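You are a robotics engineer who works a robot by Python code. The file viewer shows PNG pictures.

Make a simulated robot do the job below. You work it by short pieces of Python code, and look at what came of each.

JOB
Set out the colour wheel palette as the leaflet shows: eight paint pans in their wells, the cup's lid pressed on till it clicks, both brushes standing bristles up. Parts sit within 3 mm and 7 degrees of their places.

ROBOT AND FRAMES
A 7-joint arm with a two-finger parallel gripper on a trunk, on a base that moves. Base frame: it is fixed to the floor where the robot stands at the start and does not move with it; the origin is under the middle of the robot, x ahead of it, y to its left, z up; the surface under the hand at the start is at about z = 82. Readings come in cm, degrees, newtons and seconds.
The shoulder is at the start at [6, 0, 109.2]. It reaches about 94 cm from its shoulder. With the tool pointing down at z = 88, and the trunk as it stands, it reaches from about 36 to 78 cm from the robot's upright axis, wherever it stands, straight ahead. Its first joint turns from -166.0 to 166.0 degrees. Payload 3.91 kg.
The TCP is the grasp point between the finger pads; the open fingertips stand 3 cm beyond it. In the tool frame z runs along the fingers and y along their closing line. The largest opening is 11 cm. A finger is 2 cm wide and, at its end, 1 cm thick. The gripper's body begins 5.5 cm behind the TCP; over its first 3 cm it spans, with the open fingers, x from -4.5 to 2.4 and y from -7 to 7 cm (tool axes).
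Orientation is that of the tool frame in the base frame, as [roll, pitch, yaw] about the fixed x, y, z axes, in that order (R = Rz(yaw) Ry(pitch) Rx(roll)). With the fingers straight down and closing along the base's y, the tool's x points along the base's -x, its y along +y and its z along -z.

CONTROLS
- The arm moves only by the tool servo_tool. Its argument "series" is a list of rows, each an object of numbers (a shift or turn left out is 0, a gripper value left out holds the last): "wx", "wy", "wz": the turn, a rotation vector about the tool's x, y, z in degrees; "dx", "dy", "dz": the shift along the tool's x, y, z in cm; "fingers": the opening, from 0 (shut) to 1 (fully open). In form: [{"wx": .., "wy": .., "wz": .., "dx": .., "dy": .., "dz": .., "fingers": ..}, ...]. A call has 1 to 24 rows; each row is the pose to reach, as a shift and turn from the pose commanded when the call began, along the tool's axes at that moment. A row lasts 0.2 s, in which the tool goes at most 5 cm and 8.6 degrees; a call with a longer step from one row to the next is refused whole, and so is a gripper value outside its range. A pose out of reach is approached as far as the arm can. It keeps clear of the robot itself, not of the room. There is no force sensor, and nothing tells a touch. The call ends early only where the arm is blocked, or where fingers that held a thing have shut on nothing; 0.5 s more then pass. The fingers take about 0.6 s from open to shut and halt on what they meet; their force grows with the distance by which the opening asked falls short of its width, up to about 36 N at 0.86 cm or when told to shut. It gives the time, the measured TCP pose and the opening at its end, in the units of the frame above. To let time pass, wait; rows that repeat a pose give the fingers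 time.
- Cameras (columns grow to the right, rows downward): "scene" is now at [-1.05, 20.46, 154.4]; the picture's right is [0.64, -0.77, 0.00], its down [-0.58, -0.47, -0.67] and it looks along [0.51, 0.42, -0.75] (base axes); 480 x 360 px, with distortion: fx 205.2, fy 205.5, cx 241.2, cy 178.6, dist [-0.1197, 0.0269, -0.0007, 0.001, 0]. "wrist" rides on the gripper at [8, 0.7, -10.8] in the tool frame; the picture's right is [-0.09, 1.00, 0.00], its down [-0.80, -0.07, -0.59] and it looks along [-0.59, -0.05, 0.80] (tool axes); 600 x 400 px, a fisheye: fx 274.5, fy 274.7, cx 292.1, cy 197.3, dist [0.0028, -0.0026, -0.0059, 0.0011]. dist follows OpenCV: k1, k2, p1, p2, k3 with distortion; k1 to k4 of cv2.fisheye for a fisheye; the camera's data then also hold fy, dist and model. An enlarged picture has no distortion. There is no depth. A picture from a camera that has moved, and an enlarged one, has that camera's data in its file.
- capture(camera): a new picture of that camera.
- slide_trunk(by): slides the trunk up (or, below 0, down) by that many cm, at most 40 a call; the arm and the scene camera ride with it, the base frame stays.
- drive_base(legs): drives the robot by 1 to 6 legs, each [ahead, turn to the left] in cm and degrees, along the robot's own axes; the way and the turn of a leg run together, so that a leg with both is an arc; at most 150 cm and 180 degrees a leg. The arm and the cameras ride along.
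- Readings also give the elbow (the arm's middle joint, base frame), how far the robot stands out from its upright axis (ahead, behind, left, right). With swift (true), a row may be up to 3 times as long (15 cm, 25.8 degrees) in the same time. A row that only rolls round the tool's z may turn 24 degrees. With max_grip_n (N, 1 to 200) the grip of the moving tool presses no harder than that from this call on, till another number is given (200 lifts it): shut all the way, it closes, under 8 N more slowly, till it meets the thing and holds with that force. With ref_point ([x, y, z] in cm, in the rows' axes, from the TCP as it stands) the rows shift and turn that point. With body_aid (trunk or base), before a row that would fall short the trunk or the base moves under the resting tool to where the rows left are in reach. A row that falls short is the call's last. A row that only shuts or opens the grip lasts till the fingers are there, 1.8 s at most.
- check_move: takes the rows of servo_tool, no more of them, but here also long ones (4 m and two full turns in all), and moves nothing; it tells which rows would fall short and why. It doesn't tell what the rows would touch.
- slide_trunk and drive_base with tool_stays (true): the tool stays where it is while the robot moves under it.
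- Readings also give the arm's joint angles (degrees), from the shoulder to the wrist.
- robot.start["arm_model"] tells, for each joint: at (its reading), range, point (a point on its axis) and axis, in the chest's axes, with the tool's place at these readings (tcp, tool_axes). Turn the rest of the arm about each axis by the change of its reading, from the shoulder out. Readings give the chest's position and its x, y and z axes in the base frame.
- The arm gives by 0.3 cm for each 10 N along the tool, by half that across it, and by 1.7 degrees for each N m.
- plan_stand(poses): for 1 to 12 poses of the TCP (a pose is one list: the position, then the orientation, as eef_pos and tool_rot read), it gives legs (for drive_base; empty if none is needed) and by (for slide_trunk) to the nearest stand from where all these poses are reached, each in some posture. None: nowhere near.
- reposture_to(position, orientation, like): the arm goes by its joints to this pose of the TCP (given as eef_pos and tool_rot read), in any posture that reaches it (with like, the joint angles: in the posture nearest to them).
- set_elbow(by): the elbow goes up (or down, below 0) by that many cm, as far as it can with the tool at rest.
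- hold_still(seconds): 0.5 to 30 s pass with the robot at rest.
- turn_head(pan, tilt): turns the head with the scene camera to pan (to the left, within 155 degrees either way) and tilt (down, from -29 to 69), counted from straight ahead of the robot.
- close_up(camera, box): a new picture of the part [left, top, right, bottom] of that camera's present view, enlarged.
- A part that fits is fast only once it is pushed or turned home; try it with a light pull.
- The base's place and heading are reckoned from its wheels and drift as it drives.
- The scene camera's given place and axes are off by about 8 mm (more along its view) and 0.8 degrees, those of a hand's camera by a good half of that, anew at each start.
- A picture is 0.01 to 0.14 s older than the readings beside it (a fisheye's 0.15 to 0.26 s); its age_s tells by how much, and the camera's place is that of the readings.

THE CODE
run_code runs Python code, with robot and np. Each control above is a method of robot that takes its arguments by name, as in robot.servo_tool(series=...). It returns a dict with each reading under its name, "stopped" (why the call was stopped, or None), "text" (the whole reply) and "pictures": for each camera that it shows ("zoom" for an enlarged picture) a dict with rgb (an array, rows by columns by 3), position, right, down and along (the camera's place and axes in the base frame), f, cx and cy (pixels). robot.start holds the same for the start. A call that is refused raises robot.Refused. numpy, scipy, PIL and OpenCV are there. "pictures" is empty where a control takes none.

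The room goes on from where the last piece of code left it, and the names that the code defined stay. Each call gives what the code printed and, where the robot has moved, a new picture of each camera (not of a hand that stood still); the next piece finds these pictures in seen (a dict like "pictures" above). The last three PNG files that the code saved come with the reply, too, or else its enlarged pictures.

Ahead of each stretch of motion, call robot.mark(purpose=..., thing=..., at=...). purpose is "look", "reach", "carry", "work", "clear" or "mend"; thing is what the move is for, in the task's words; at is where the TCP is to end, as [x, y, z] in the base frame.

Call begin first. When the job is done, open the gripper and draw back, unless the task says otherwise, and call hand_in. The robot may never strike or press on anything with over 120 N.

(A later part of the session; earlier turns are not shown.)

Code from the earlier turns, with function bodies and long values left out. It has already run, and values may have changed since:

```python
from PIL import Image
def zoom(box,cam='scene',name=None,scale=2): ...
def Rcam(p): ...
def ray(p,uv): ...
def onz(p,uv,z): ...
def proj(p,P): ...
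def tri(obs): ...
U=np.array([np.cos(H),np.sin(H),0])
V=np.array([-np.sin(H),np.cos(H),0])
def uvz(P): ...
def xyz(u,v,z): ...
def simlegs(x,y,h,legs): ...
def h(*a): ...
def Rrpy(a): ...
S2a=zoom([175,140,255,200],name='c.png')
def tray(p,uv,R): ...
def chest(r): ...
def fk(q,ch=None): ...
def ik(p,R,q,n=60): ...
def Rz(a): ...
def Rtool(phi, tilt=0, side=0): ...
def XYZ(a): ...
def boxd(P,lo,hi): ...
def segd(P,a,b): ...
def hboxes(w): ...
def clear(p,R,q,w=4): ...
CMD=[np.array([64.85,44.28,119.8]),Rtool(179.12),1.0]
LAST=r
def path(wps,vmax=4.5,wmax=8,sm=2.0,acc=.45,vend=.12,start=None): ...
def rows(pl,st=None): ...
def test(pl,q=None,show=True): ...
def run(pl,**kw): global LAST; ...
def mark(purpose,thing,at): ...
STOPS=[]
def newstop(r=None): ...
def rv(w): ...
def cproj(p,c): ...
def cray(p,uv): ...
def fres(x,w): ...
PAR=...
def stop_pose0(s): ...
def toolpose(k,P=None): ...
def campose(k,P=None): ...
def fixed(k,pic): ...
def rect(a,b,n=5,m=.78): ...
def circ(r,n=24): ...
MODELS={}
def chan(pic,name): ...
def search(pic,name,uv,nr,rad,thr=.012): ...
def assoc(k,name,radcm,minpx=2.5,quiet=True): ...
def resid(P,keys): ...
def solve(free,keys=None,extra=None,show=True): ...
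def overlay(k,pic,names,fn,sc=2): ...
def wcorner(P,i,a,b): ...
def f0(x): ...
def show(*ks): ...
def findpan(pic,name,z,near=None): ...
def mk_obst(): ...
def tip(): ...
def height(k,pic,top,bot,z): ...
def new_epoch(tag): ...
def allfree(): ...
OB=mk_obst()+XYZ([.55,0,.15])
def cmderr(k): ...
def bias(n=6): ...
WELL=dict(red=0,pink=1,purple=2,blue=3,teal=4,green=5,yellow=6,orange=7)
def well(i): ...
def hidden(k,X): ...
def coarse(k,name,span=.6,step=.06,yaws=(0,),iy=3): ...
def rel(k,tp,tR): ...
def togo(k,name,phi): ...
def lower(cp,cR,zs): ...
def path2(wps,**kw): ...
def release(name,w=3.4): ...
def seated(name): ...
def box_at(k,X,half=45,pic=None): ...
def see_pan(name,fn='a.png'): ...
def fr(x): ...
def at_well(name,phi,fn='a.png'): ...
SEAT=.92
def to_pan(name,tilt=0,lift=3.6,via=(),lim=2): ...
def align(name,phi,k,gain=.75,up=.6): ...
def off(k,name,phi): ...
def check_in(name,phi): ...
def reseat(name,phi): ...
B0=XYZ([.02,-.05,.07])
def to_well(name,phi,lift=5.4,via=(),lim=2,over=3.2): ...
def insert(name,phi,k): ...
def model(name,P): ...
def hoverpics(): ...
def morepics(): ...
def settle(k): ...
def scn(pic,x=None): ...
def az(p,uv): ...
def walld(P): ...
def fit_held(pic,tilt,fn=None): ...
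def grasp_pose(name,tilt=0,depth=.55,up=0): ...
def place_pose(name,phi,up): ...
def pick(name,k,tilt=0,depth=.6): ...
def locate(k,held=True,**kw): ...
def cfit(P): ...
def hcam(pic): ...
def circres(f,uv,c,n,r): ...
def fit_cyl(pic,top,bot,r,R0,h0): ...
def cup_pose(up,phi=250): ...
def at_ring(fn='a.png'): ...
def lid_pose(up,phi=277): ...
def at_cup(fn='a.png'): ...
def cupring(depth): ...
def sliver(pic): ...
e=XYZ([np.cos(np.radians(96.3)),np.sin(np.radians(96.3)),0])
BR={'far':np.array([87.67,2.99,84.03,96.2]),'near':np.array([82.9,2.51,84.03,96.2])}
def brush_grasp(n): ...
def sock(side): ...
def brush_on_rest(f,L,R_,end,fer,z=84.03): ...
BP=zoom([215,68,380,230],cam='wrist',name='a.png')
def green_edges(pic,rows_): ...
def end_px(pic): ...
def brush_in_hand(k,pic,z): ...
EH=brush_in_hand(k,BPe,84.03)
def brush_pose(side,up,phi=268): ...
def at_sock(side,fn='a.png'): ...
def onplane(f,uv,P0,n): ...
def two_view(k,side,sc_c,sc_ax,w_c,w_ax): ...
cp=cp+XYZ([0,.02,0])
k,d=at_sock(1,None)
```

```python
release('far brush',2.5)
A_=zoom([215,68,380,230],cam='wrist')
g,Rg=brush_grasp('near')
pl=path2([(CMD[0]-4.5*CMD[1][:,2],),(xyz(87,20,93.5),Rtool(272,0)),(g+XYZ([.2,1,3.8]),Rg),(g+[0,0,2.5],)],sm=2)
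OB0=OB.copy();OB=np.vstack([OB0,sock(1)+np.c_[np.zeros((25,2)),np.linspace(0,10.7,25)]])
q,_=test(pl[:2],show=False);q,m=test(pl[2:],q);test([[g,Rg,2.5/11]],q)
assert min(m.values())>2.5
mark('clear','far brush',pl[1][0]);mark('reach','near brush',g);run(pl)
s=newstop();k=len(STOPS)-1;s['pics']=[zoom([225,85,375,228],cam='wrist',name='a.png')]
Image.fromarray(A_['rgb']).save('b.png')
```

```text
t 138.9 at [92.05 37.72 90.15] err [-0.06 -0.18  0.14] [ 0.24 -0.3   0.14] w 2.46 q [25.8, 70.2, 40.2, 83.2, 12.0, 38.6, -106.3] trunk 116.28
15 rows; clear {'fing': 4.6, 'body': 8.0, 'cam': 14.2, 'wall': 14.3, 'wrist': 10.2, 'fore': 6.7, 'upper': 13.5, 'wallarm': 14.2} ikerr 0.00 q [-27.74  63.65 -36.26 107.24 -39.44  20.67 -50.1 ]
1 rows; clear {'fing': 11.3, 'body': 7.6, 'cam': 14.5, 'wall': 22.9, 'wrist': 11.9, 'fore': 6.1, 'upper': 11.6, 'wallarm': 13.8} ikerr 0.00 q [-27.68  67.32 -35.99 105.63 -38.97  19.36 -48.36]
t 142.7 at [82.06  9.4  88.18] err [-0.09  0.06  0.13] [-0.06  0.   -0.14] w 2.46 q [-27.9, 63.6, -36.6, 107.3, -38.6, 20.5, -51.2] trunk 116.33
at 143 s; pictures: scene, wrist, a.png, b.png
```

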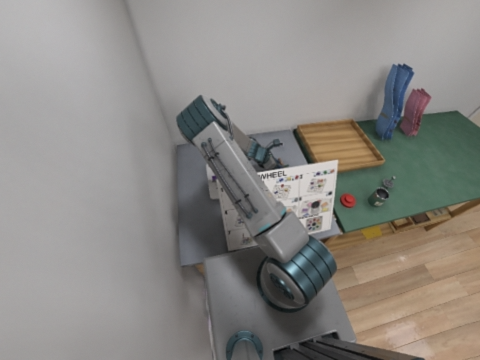

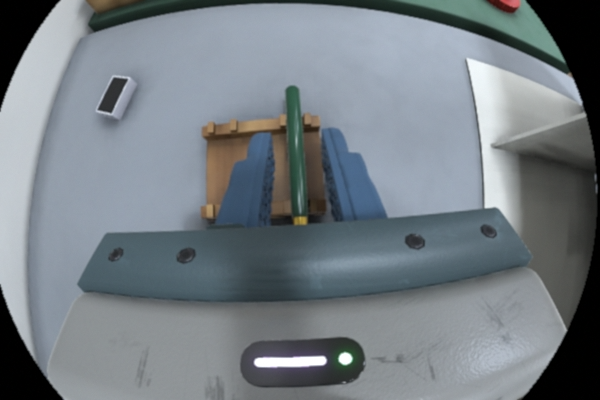

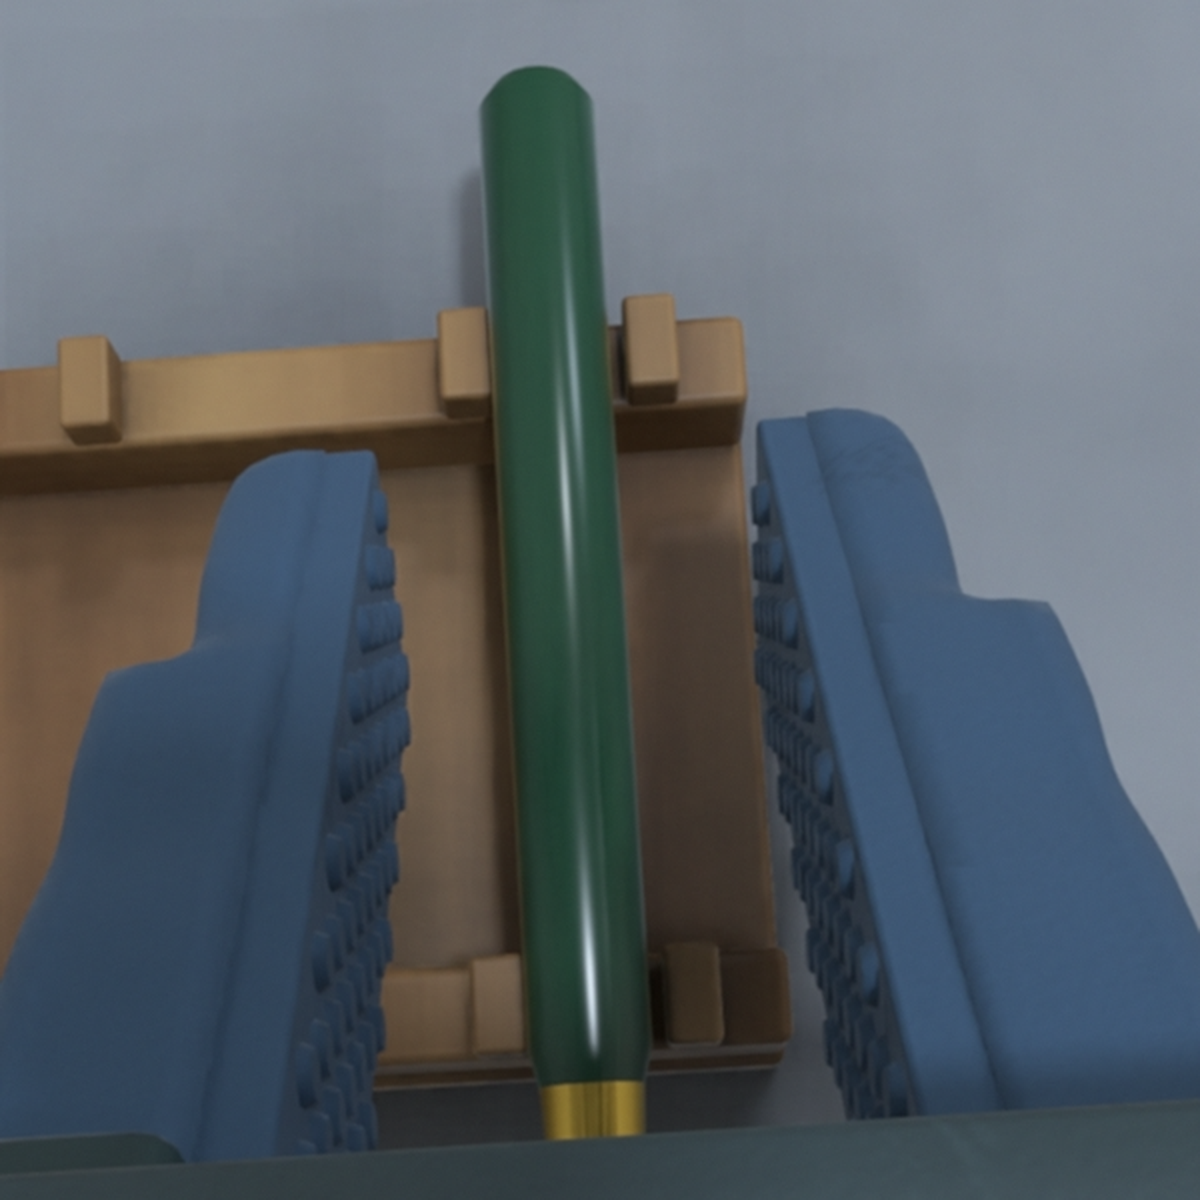

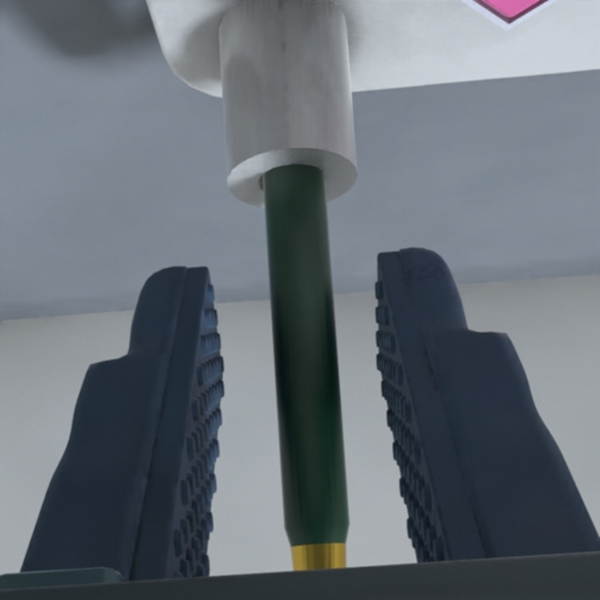

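```python
f=fixed(k,s['pics'][0])
BR['near']=brush_on_rest(f,[(479,110),(493,420),(512,720),(531,1045)],[(593,100),(612,400),(632,720),(650,1035)],(538,66),(592,1081));print(BR['near'])
E_=xyz(*BR['near'][:3]);s2=(onz(f,h(495,956),84.02)-E_)@e;print('rail2 lug s',s2);assert s2>7.2
BR['near'][2]=84.07
g,Rg=brush_grasp('near');g=g-.6*cmderr(k)[0]
mark('reach','near brush',g);run(path([(g,Rg)],vmax=2.2)+[[g,Rg,0.]],max_grip_n=20)
assert .8<LAST['grip_width']<1.0
s=newstop();k=len(STOPS)-1;BP2=zoom([215,68,380,230],cam='wrist');s['pics']=[BP2];BPe2=zoom([262,58,322,118],cam='wrist')
EH=brush_in_hand(k,BPe2,84.03);EH[1]-=.05
hp,hR=brush_pose(-1,.55);hp=hp-.5*B0
pl=path([(CMD[0]+[0,0,4.5],),(xyz(86,14,95.5),Rtool(272,-5)),(hp+XYZ([-.6,-1.2,3]),hR),(hp+[0,0,1.9],),(hp+[0,0,1.1],)],sm=2.2,vend=.22)+lower(hp,hR,(.5,.15,0));q,m=test(pl)
assert min(m.values())>3
mark('carry','near brush',brush_pose(-1,-2.55)[0]);run(pl)
k,d=at_sock(-1)
```

```text
dia 0.9919563796398758 0.9711983270316285 handle 8.530107548407226
[82.85  2.42 84.03 95.8 ]
rail2 lug s 7.44892248954523
t 144.7 at [82.3   9.14 85.61] err [ 0.06 -0.09  0.12] [-0.13 -0.1  -0.07] w 0.9 q [-27.2, 67.3, -35.9, 105.2, -38.0, 19.8, -49.5] trunk 116.33
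end in hand [3.65 0.02 5.84] dia 0.900984261829082 end px [301.  104.5] y along [0.03 0.02]
19 rows; clear {'fing': 11.6, 'body': 8.4, 'cam': 14.3, 'wall': 13.6, 'wrist': 11.7, 'fore': 6.5, 'upper': 12.5, 'wallarm': 14.1} ikerr 0.01 q [  37.62   66.89   35.37   78.5    12.94   54.69 -115.46]
t 148.8 at [91.39 21.14 92.87] err [-0.1  -0.08 -0.11] [ 0.08 -0.    0.28] w 0.89 q [38.1, 67.1, 36.0, 78.6, 12.2, 54.5, -114.9] trunk 116.33
res {(61, 'pal'): (223, 0.38)}
palette seen [83.4  31.25 83.52 -1.77] change [-0.05 -0.12 -0.09  0.  ] score 11.4
to mouth [ 0.07 -0.13 -0.56] true-cmd [-0.06  0.1   0.03] end px [296.5 106.5]
at 149 s; pictures: scene, wrist, a.png, b.png, c.png
```

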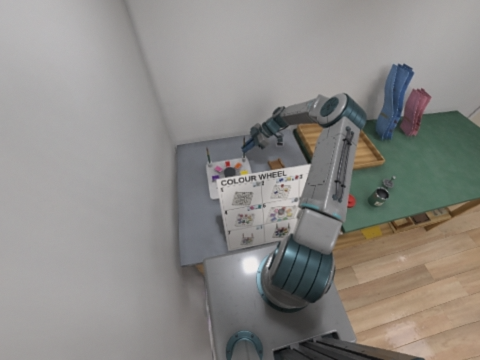

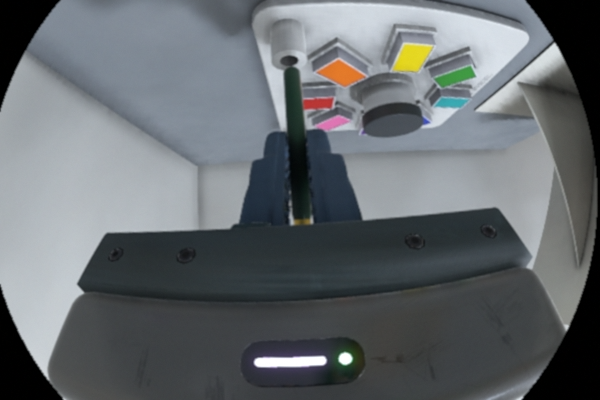

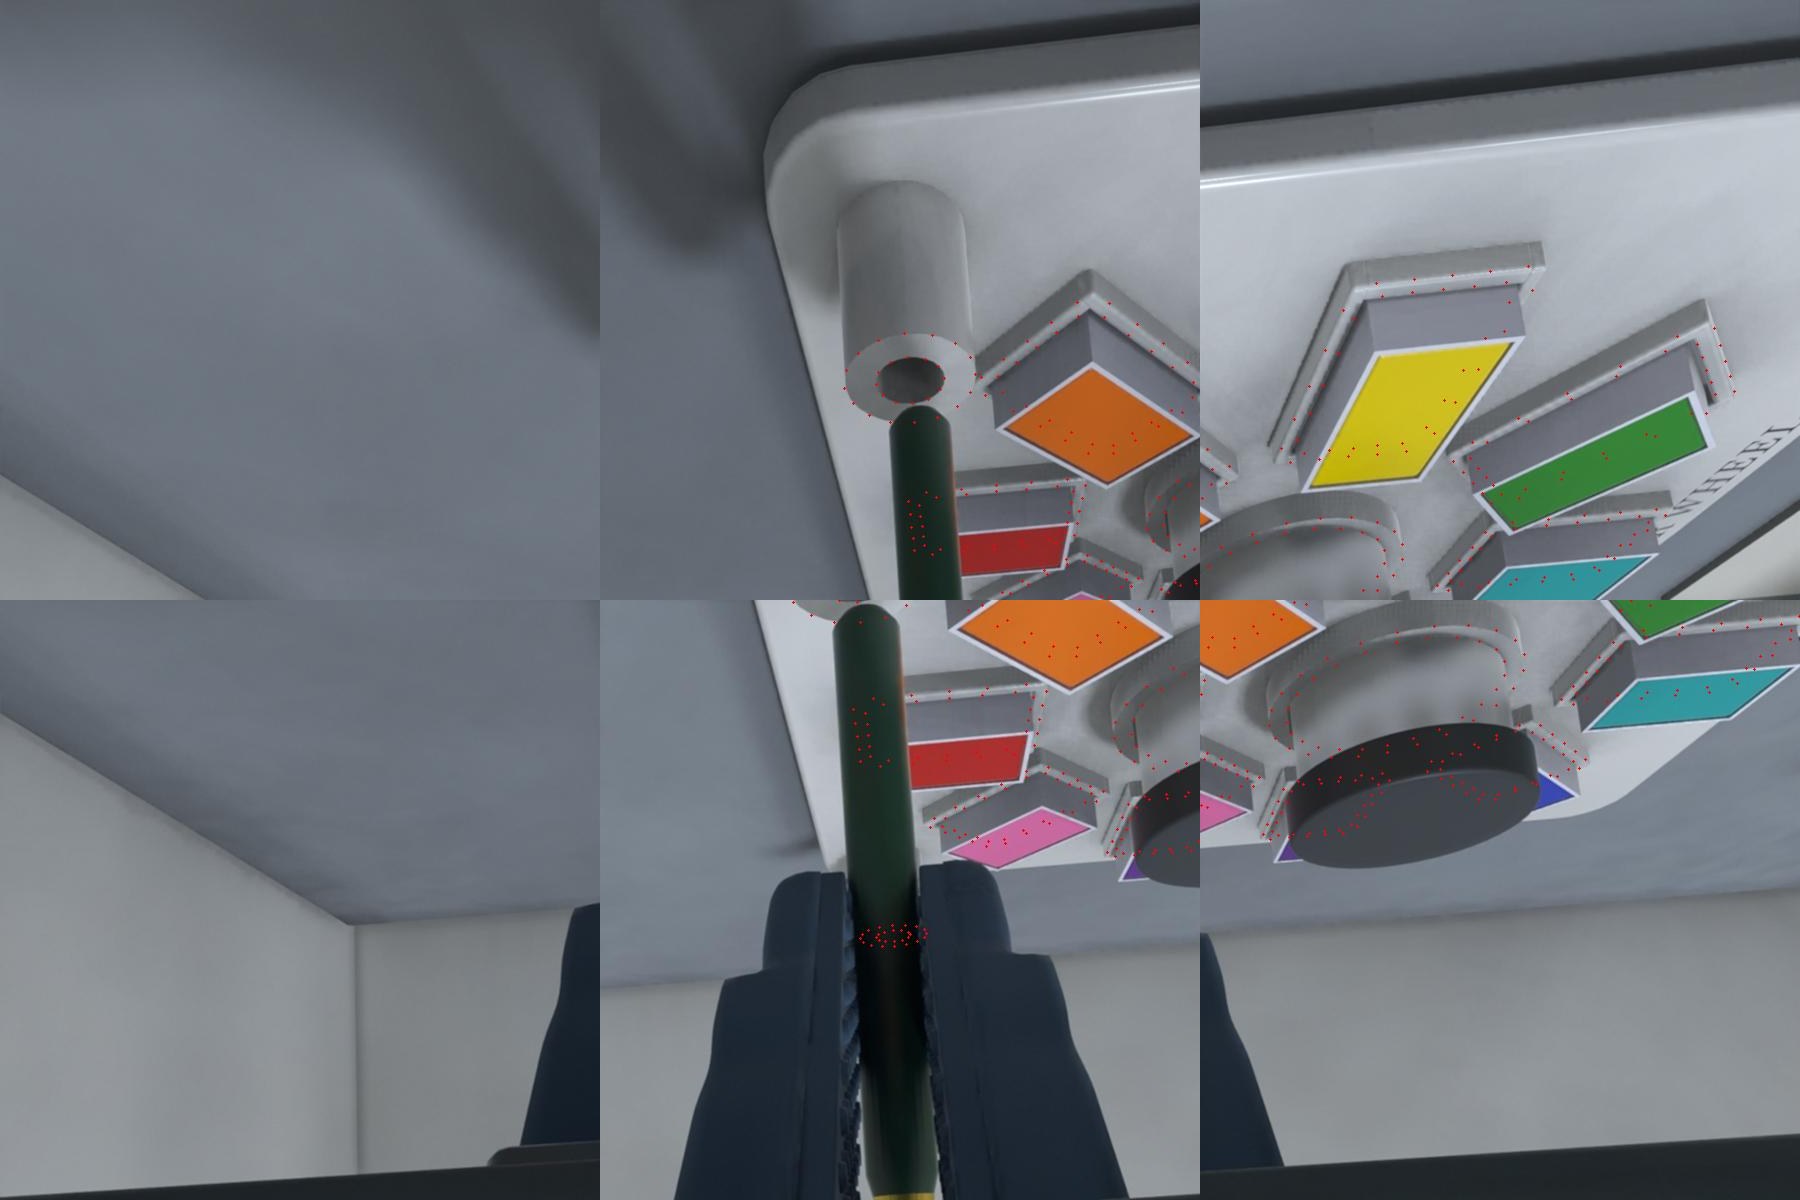

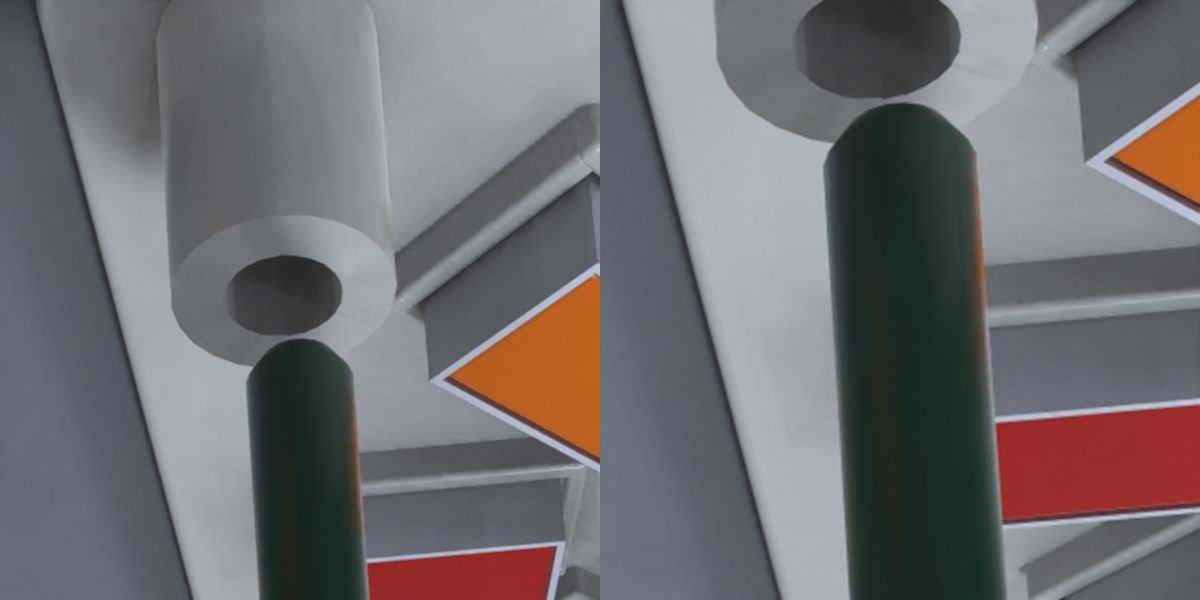

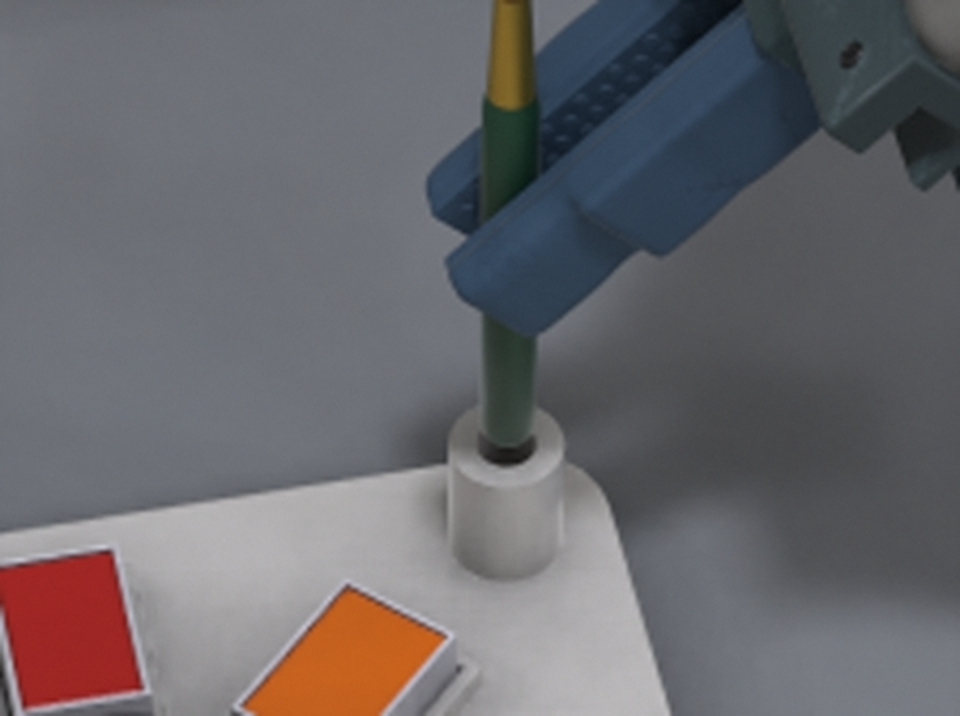

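```python
two_view(k,-1,(506.5,443),[(508,400),(509,345),(511,115)],(284.5,295),[(301,400),(313,590)])
S_=sock(-1);f1=scn(STOPS[k]['sc']);c1=onz(f1,h(506.5,443),S_[2]);f2=fixed(k,STOPS[k]['z']);c2=onz(f2,(284.5,295),S_[2])
x=np.zeros(2)
for _ in range(4):
    x[1]=uvz(onplane(f1,h(508,400),c1+x[0]*U,U)-c1)[0,1];x[0]=uvz(onplane(f2,(301.,400),c2+x[1]*V,V)-c2)[0,0]
print('offset',x)
```

```text
scene: socket [ 0.03 -0.11  0.  ] axis dv,dz [[-0.02, 1.14], [-0.02, 2.58], [0.01, 8.24]]
wrist: socket [-0.02 -0.03  0.  ] axis du,dz [[-0.08, 1.06], [-0.07, 2.91]]
offset [-0.08  0.01]
at 149 s; pictures: none, as the robot has not moved
```

```python
cp=CMD[0]+XYZ([.07,-.01,0]);cp[2]=brush_pose(-1,0)[0][2]-.04
run(lower(cp,CMD[1],(.35,.12,-.15,-.4,-.5)));k,d=at_sock(-1,None)
```

```text
t 150.1 at [91.6  21.14 91.83] err [ 0.04 -0.07 -0.08] [ 0.18 -0.    0.28] w 0.89 q [37.8, 68.3, 35.8, 78.0, 12.0, 54.0, -115.2] trunk 116.33
res {(62, 'pal'): (145, 0.34)}
palette seen [83.51 31.37 83.66 -1.79] change [ 0.06 -0.    0.06 -0.02] score 9.5
to mouth [ 0.04 -0.02  0.54] true-cmd [-0.1   0.01 -0.  ] end px [319.5 168.5]
at 150 s; pictures: scene, wrist, b.png, c.png
```

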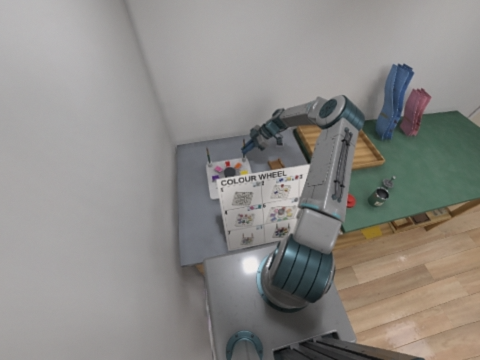

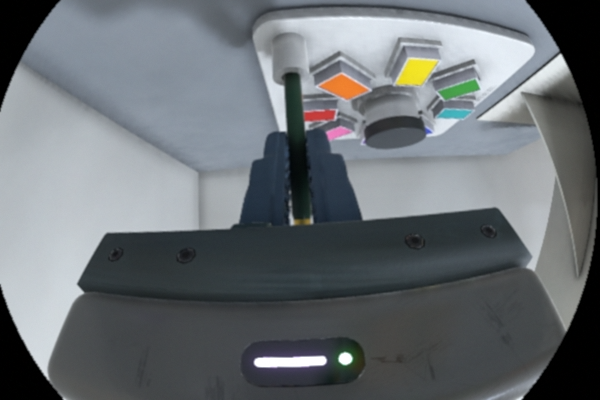

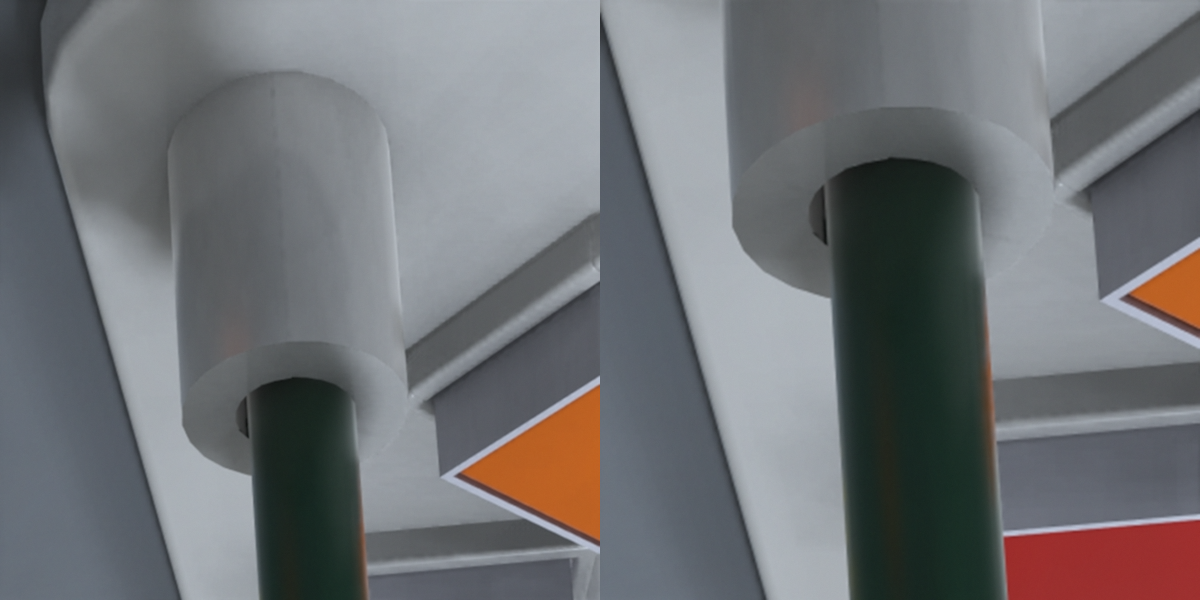

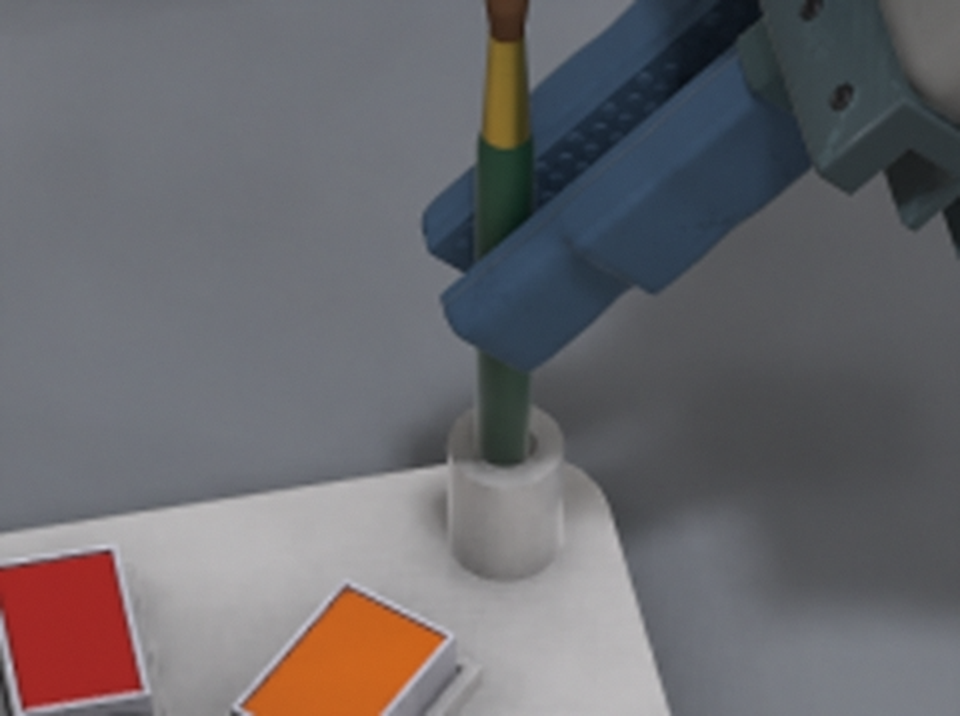

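```python
cp=cp+XYZ([.04,-.03,0])
run(lower(cp,CMD[1],(-1.0,-1.65,-2.2,-2.48,-2.58)));k,d=at_sock(-1,None)
assert d[2]>2.35
release('near brush',3.0)
end=xyz(85,19,106)
pl=path([(CMD[0]-6*CMD[1][:,2],),(xyz(89,14.5,101),Rtool(268,28),6),(end,Rtool(268,2),11)],sm=2.5)
OB=np.vstack([OB,sock(-1)+np.c_[np.zeros((25,2)),np.linspace(0,10.7,25)]])
q,_=test(pl[:2],show=False);q,m=test(pl[2:],q)
assert min(m.values())>2.5
mark('clear','palette with its brushes',end);run(pl)
s=newstop();k=len(STOPS)-1
zoom([195,138,267,192],name='c.png');
```

```text
t 151.4 at [91.5  21.22 89.86] err [-0.1   0.04  0.03] [ 0.08 -0.    0.28] w 0.89 q [36.9, 70.3, 34.3, 76.8, 12.8, 53.5, -117.0] trunk 116.34
res {(63, 'pal'): (113, 0.31)}
palette seen [83.54 31.31 83.51 -1.72] change [ 0.09 -0.06 -0.09  0.04] score 6.8
to mouth [ 0.06 -0.07  2.54] true-cmd [-0.14  0.08  0.07] end px [350.  456.5]
t 151.9 at [91.51 21.22 89.84] err [-0.09  0.04  0.01] [ 0.08 -0.    0.28] w 3.0 q [36.9, 70.3, 34.3, 76.8, 12.8, 53.5, -117.0] trunk 116.34
8 rows; clear {'fing': 3.7, 'body': 9.2, 'cam': 14.2, 'wall': 14.1, 'wrist': 10.8, 'fore': 13.2, 'upper': 14.9, 'wallarm': 14.9} ikerr 0.01 q [ 18.91  33.    16.56  98.91  -9.1   49.66 -87.82]
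t 154.4 at [ 84.85  19.01 106.1 ] err [-0.15  0.01  0.1 ] [0.11 0.1  0.2 ] w 11.0 q [19.4, 32.8, 17.2, 99.2, -9.6, 49.7, -87.3] trunk 116.34
at 154 s; pictures: scene, wrist, b.png, c.png
```

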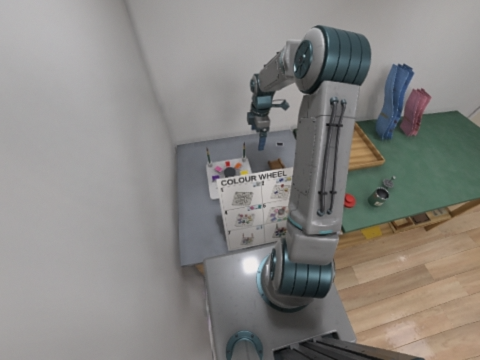

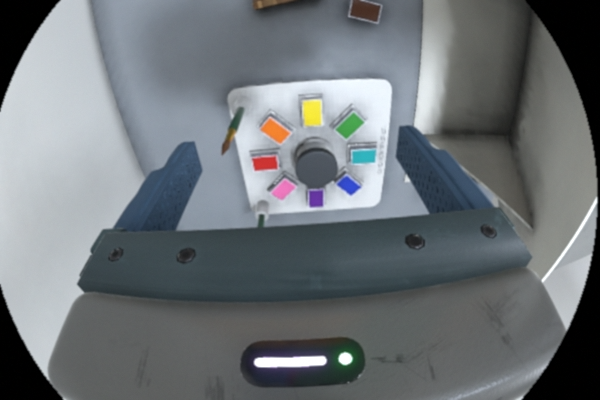

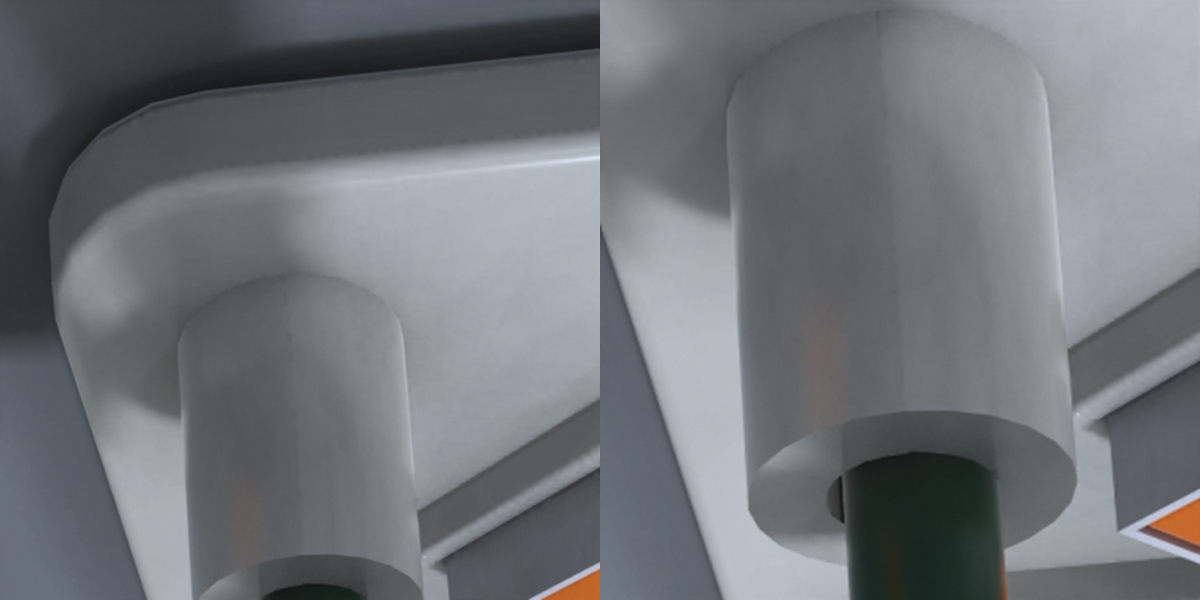

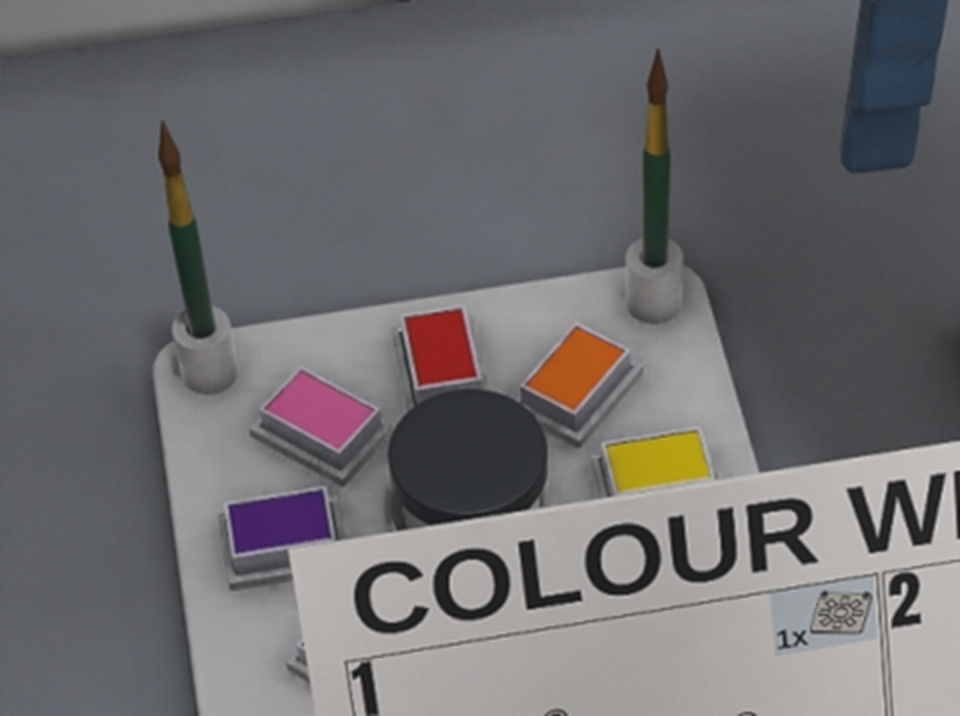

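```python
s['pics']=[zoom([215,72,400,228],cam='wrist',name='a.png'),zoom([240,88,325,160],cam='wrist'),zoom([300,88,385,175],cam='wrist'),zoom([240,140,330,222],cam='wrist'),zoom([300,135,385,215],cam='wrist')]
locate(k,held=False);settle(k)
for n,i in WELL.items():
    c,a=well(i);nm='in_'+n;PAR[nm]=np.array([0,0,0.,SEAT])
    def mk(c=c,a=a,nm=nm):
        def m(P):
            x=P[nm];p,nn=rect(*P['pan'][1:3],7);R=Rz(17.7+a+x[2]);return p@R.T+c+Rz(17.7+a)@[x[0],x[1],x[3]],-nn@R.T
        return m
    MODELS[nm]=mk()
    for rad in (.2,.1,.06): assoc(k,nm,rad);solve([nm],keys=[(k,nm)],show=False,extra=lambda P:[(P[nm][3]-SEAT)/.03])
    print(n,'along, across mm',(PAR[nm][:2]*10).round(1),'turn %.1f'%PAR[nm][2],'height %.2f'%PAR[nm][3],'res %.2f'%np.median(np.abs(resid(PAR,[(k,nm)]))))
Sf=zoom([195,138,267,192]);f=scn(Sf)
for sd,c_,t_ in ((1,(202,327),(163,119)),(-1,(655,257),(658,46))):
    c=onz(f,h(*c_),sock(sd)[2]);print('brush tip rel. socket mouth',uvz(onplane(f,h(*t_),c,U)-c))
Sg=zoom([175,140,255,200]);Image.fromarray(np.hstack([S2a['rgb'],Sg['rgb']])).save('b.png')
zoom([215,110,375,250],name='c.png');
```

```text
res {(64, 'pal'): (318, 0.28)}
palette seen [83.33 31.46 83.67 -1.92] change [-0.13  0.09  0.09 -0.17] score 25.5
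red along, across mm [ 0.3 -0.2] turn -0.0 height 0.91 res 0.07
pink along, across mm [-0.1 -0.2] turn -0.2 height 0.92 res 0.16
purple along, across mm [ 0.8 -0.5] turn 0.1 height 0.91 res 0.07
blue along, across mm [0.6 0.2] turn -0.0 height 0.92 res 0.16
teal along, across mm [0.5 0.1] turn -0.1 height 0.92 res 0.21
green along, across mm [-0.6  0.3] turn -0.2 height 0.92 res 0.01
yellow along, across mm [0.3 0. ] turn 0.1 height 0.92 res 0.06
orange along, across mm [-0.2  0.7] turn -0.0 height 0.91 res 0.10
brush tip rel. socket mouth [[-0.   -0.05 10.59]]
brush tip rel. socket mouth [[ 0.    0.01 10.64]]
at 154 s; pictures: a.png, b.png, c.png
```

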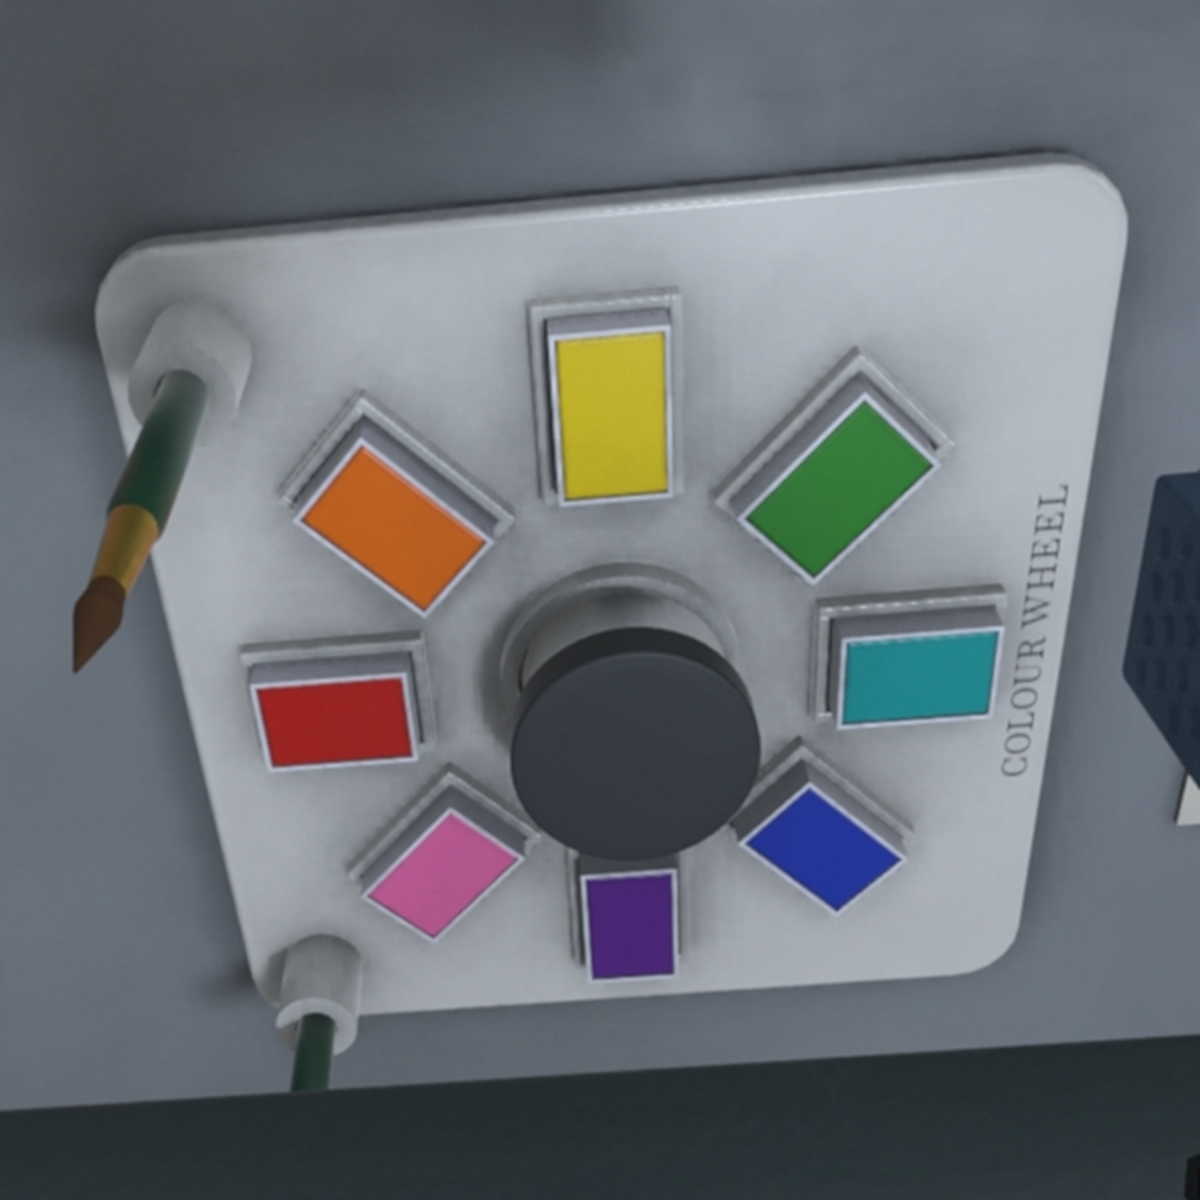

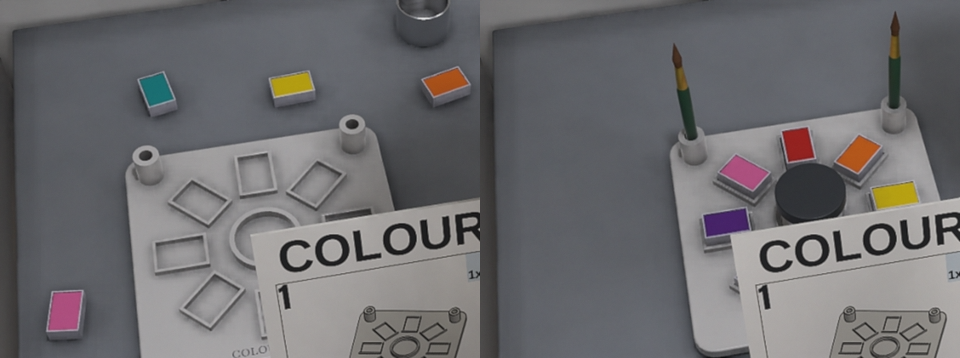

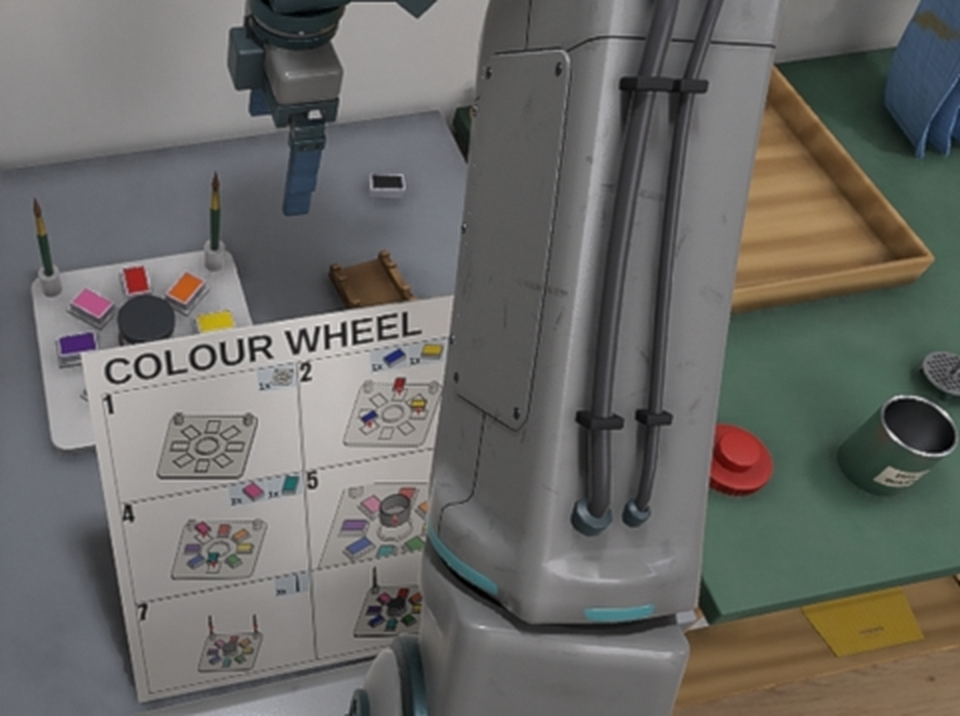

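Request:
hand_in()

```text
Handed in.
```

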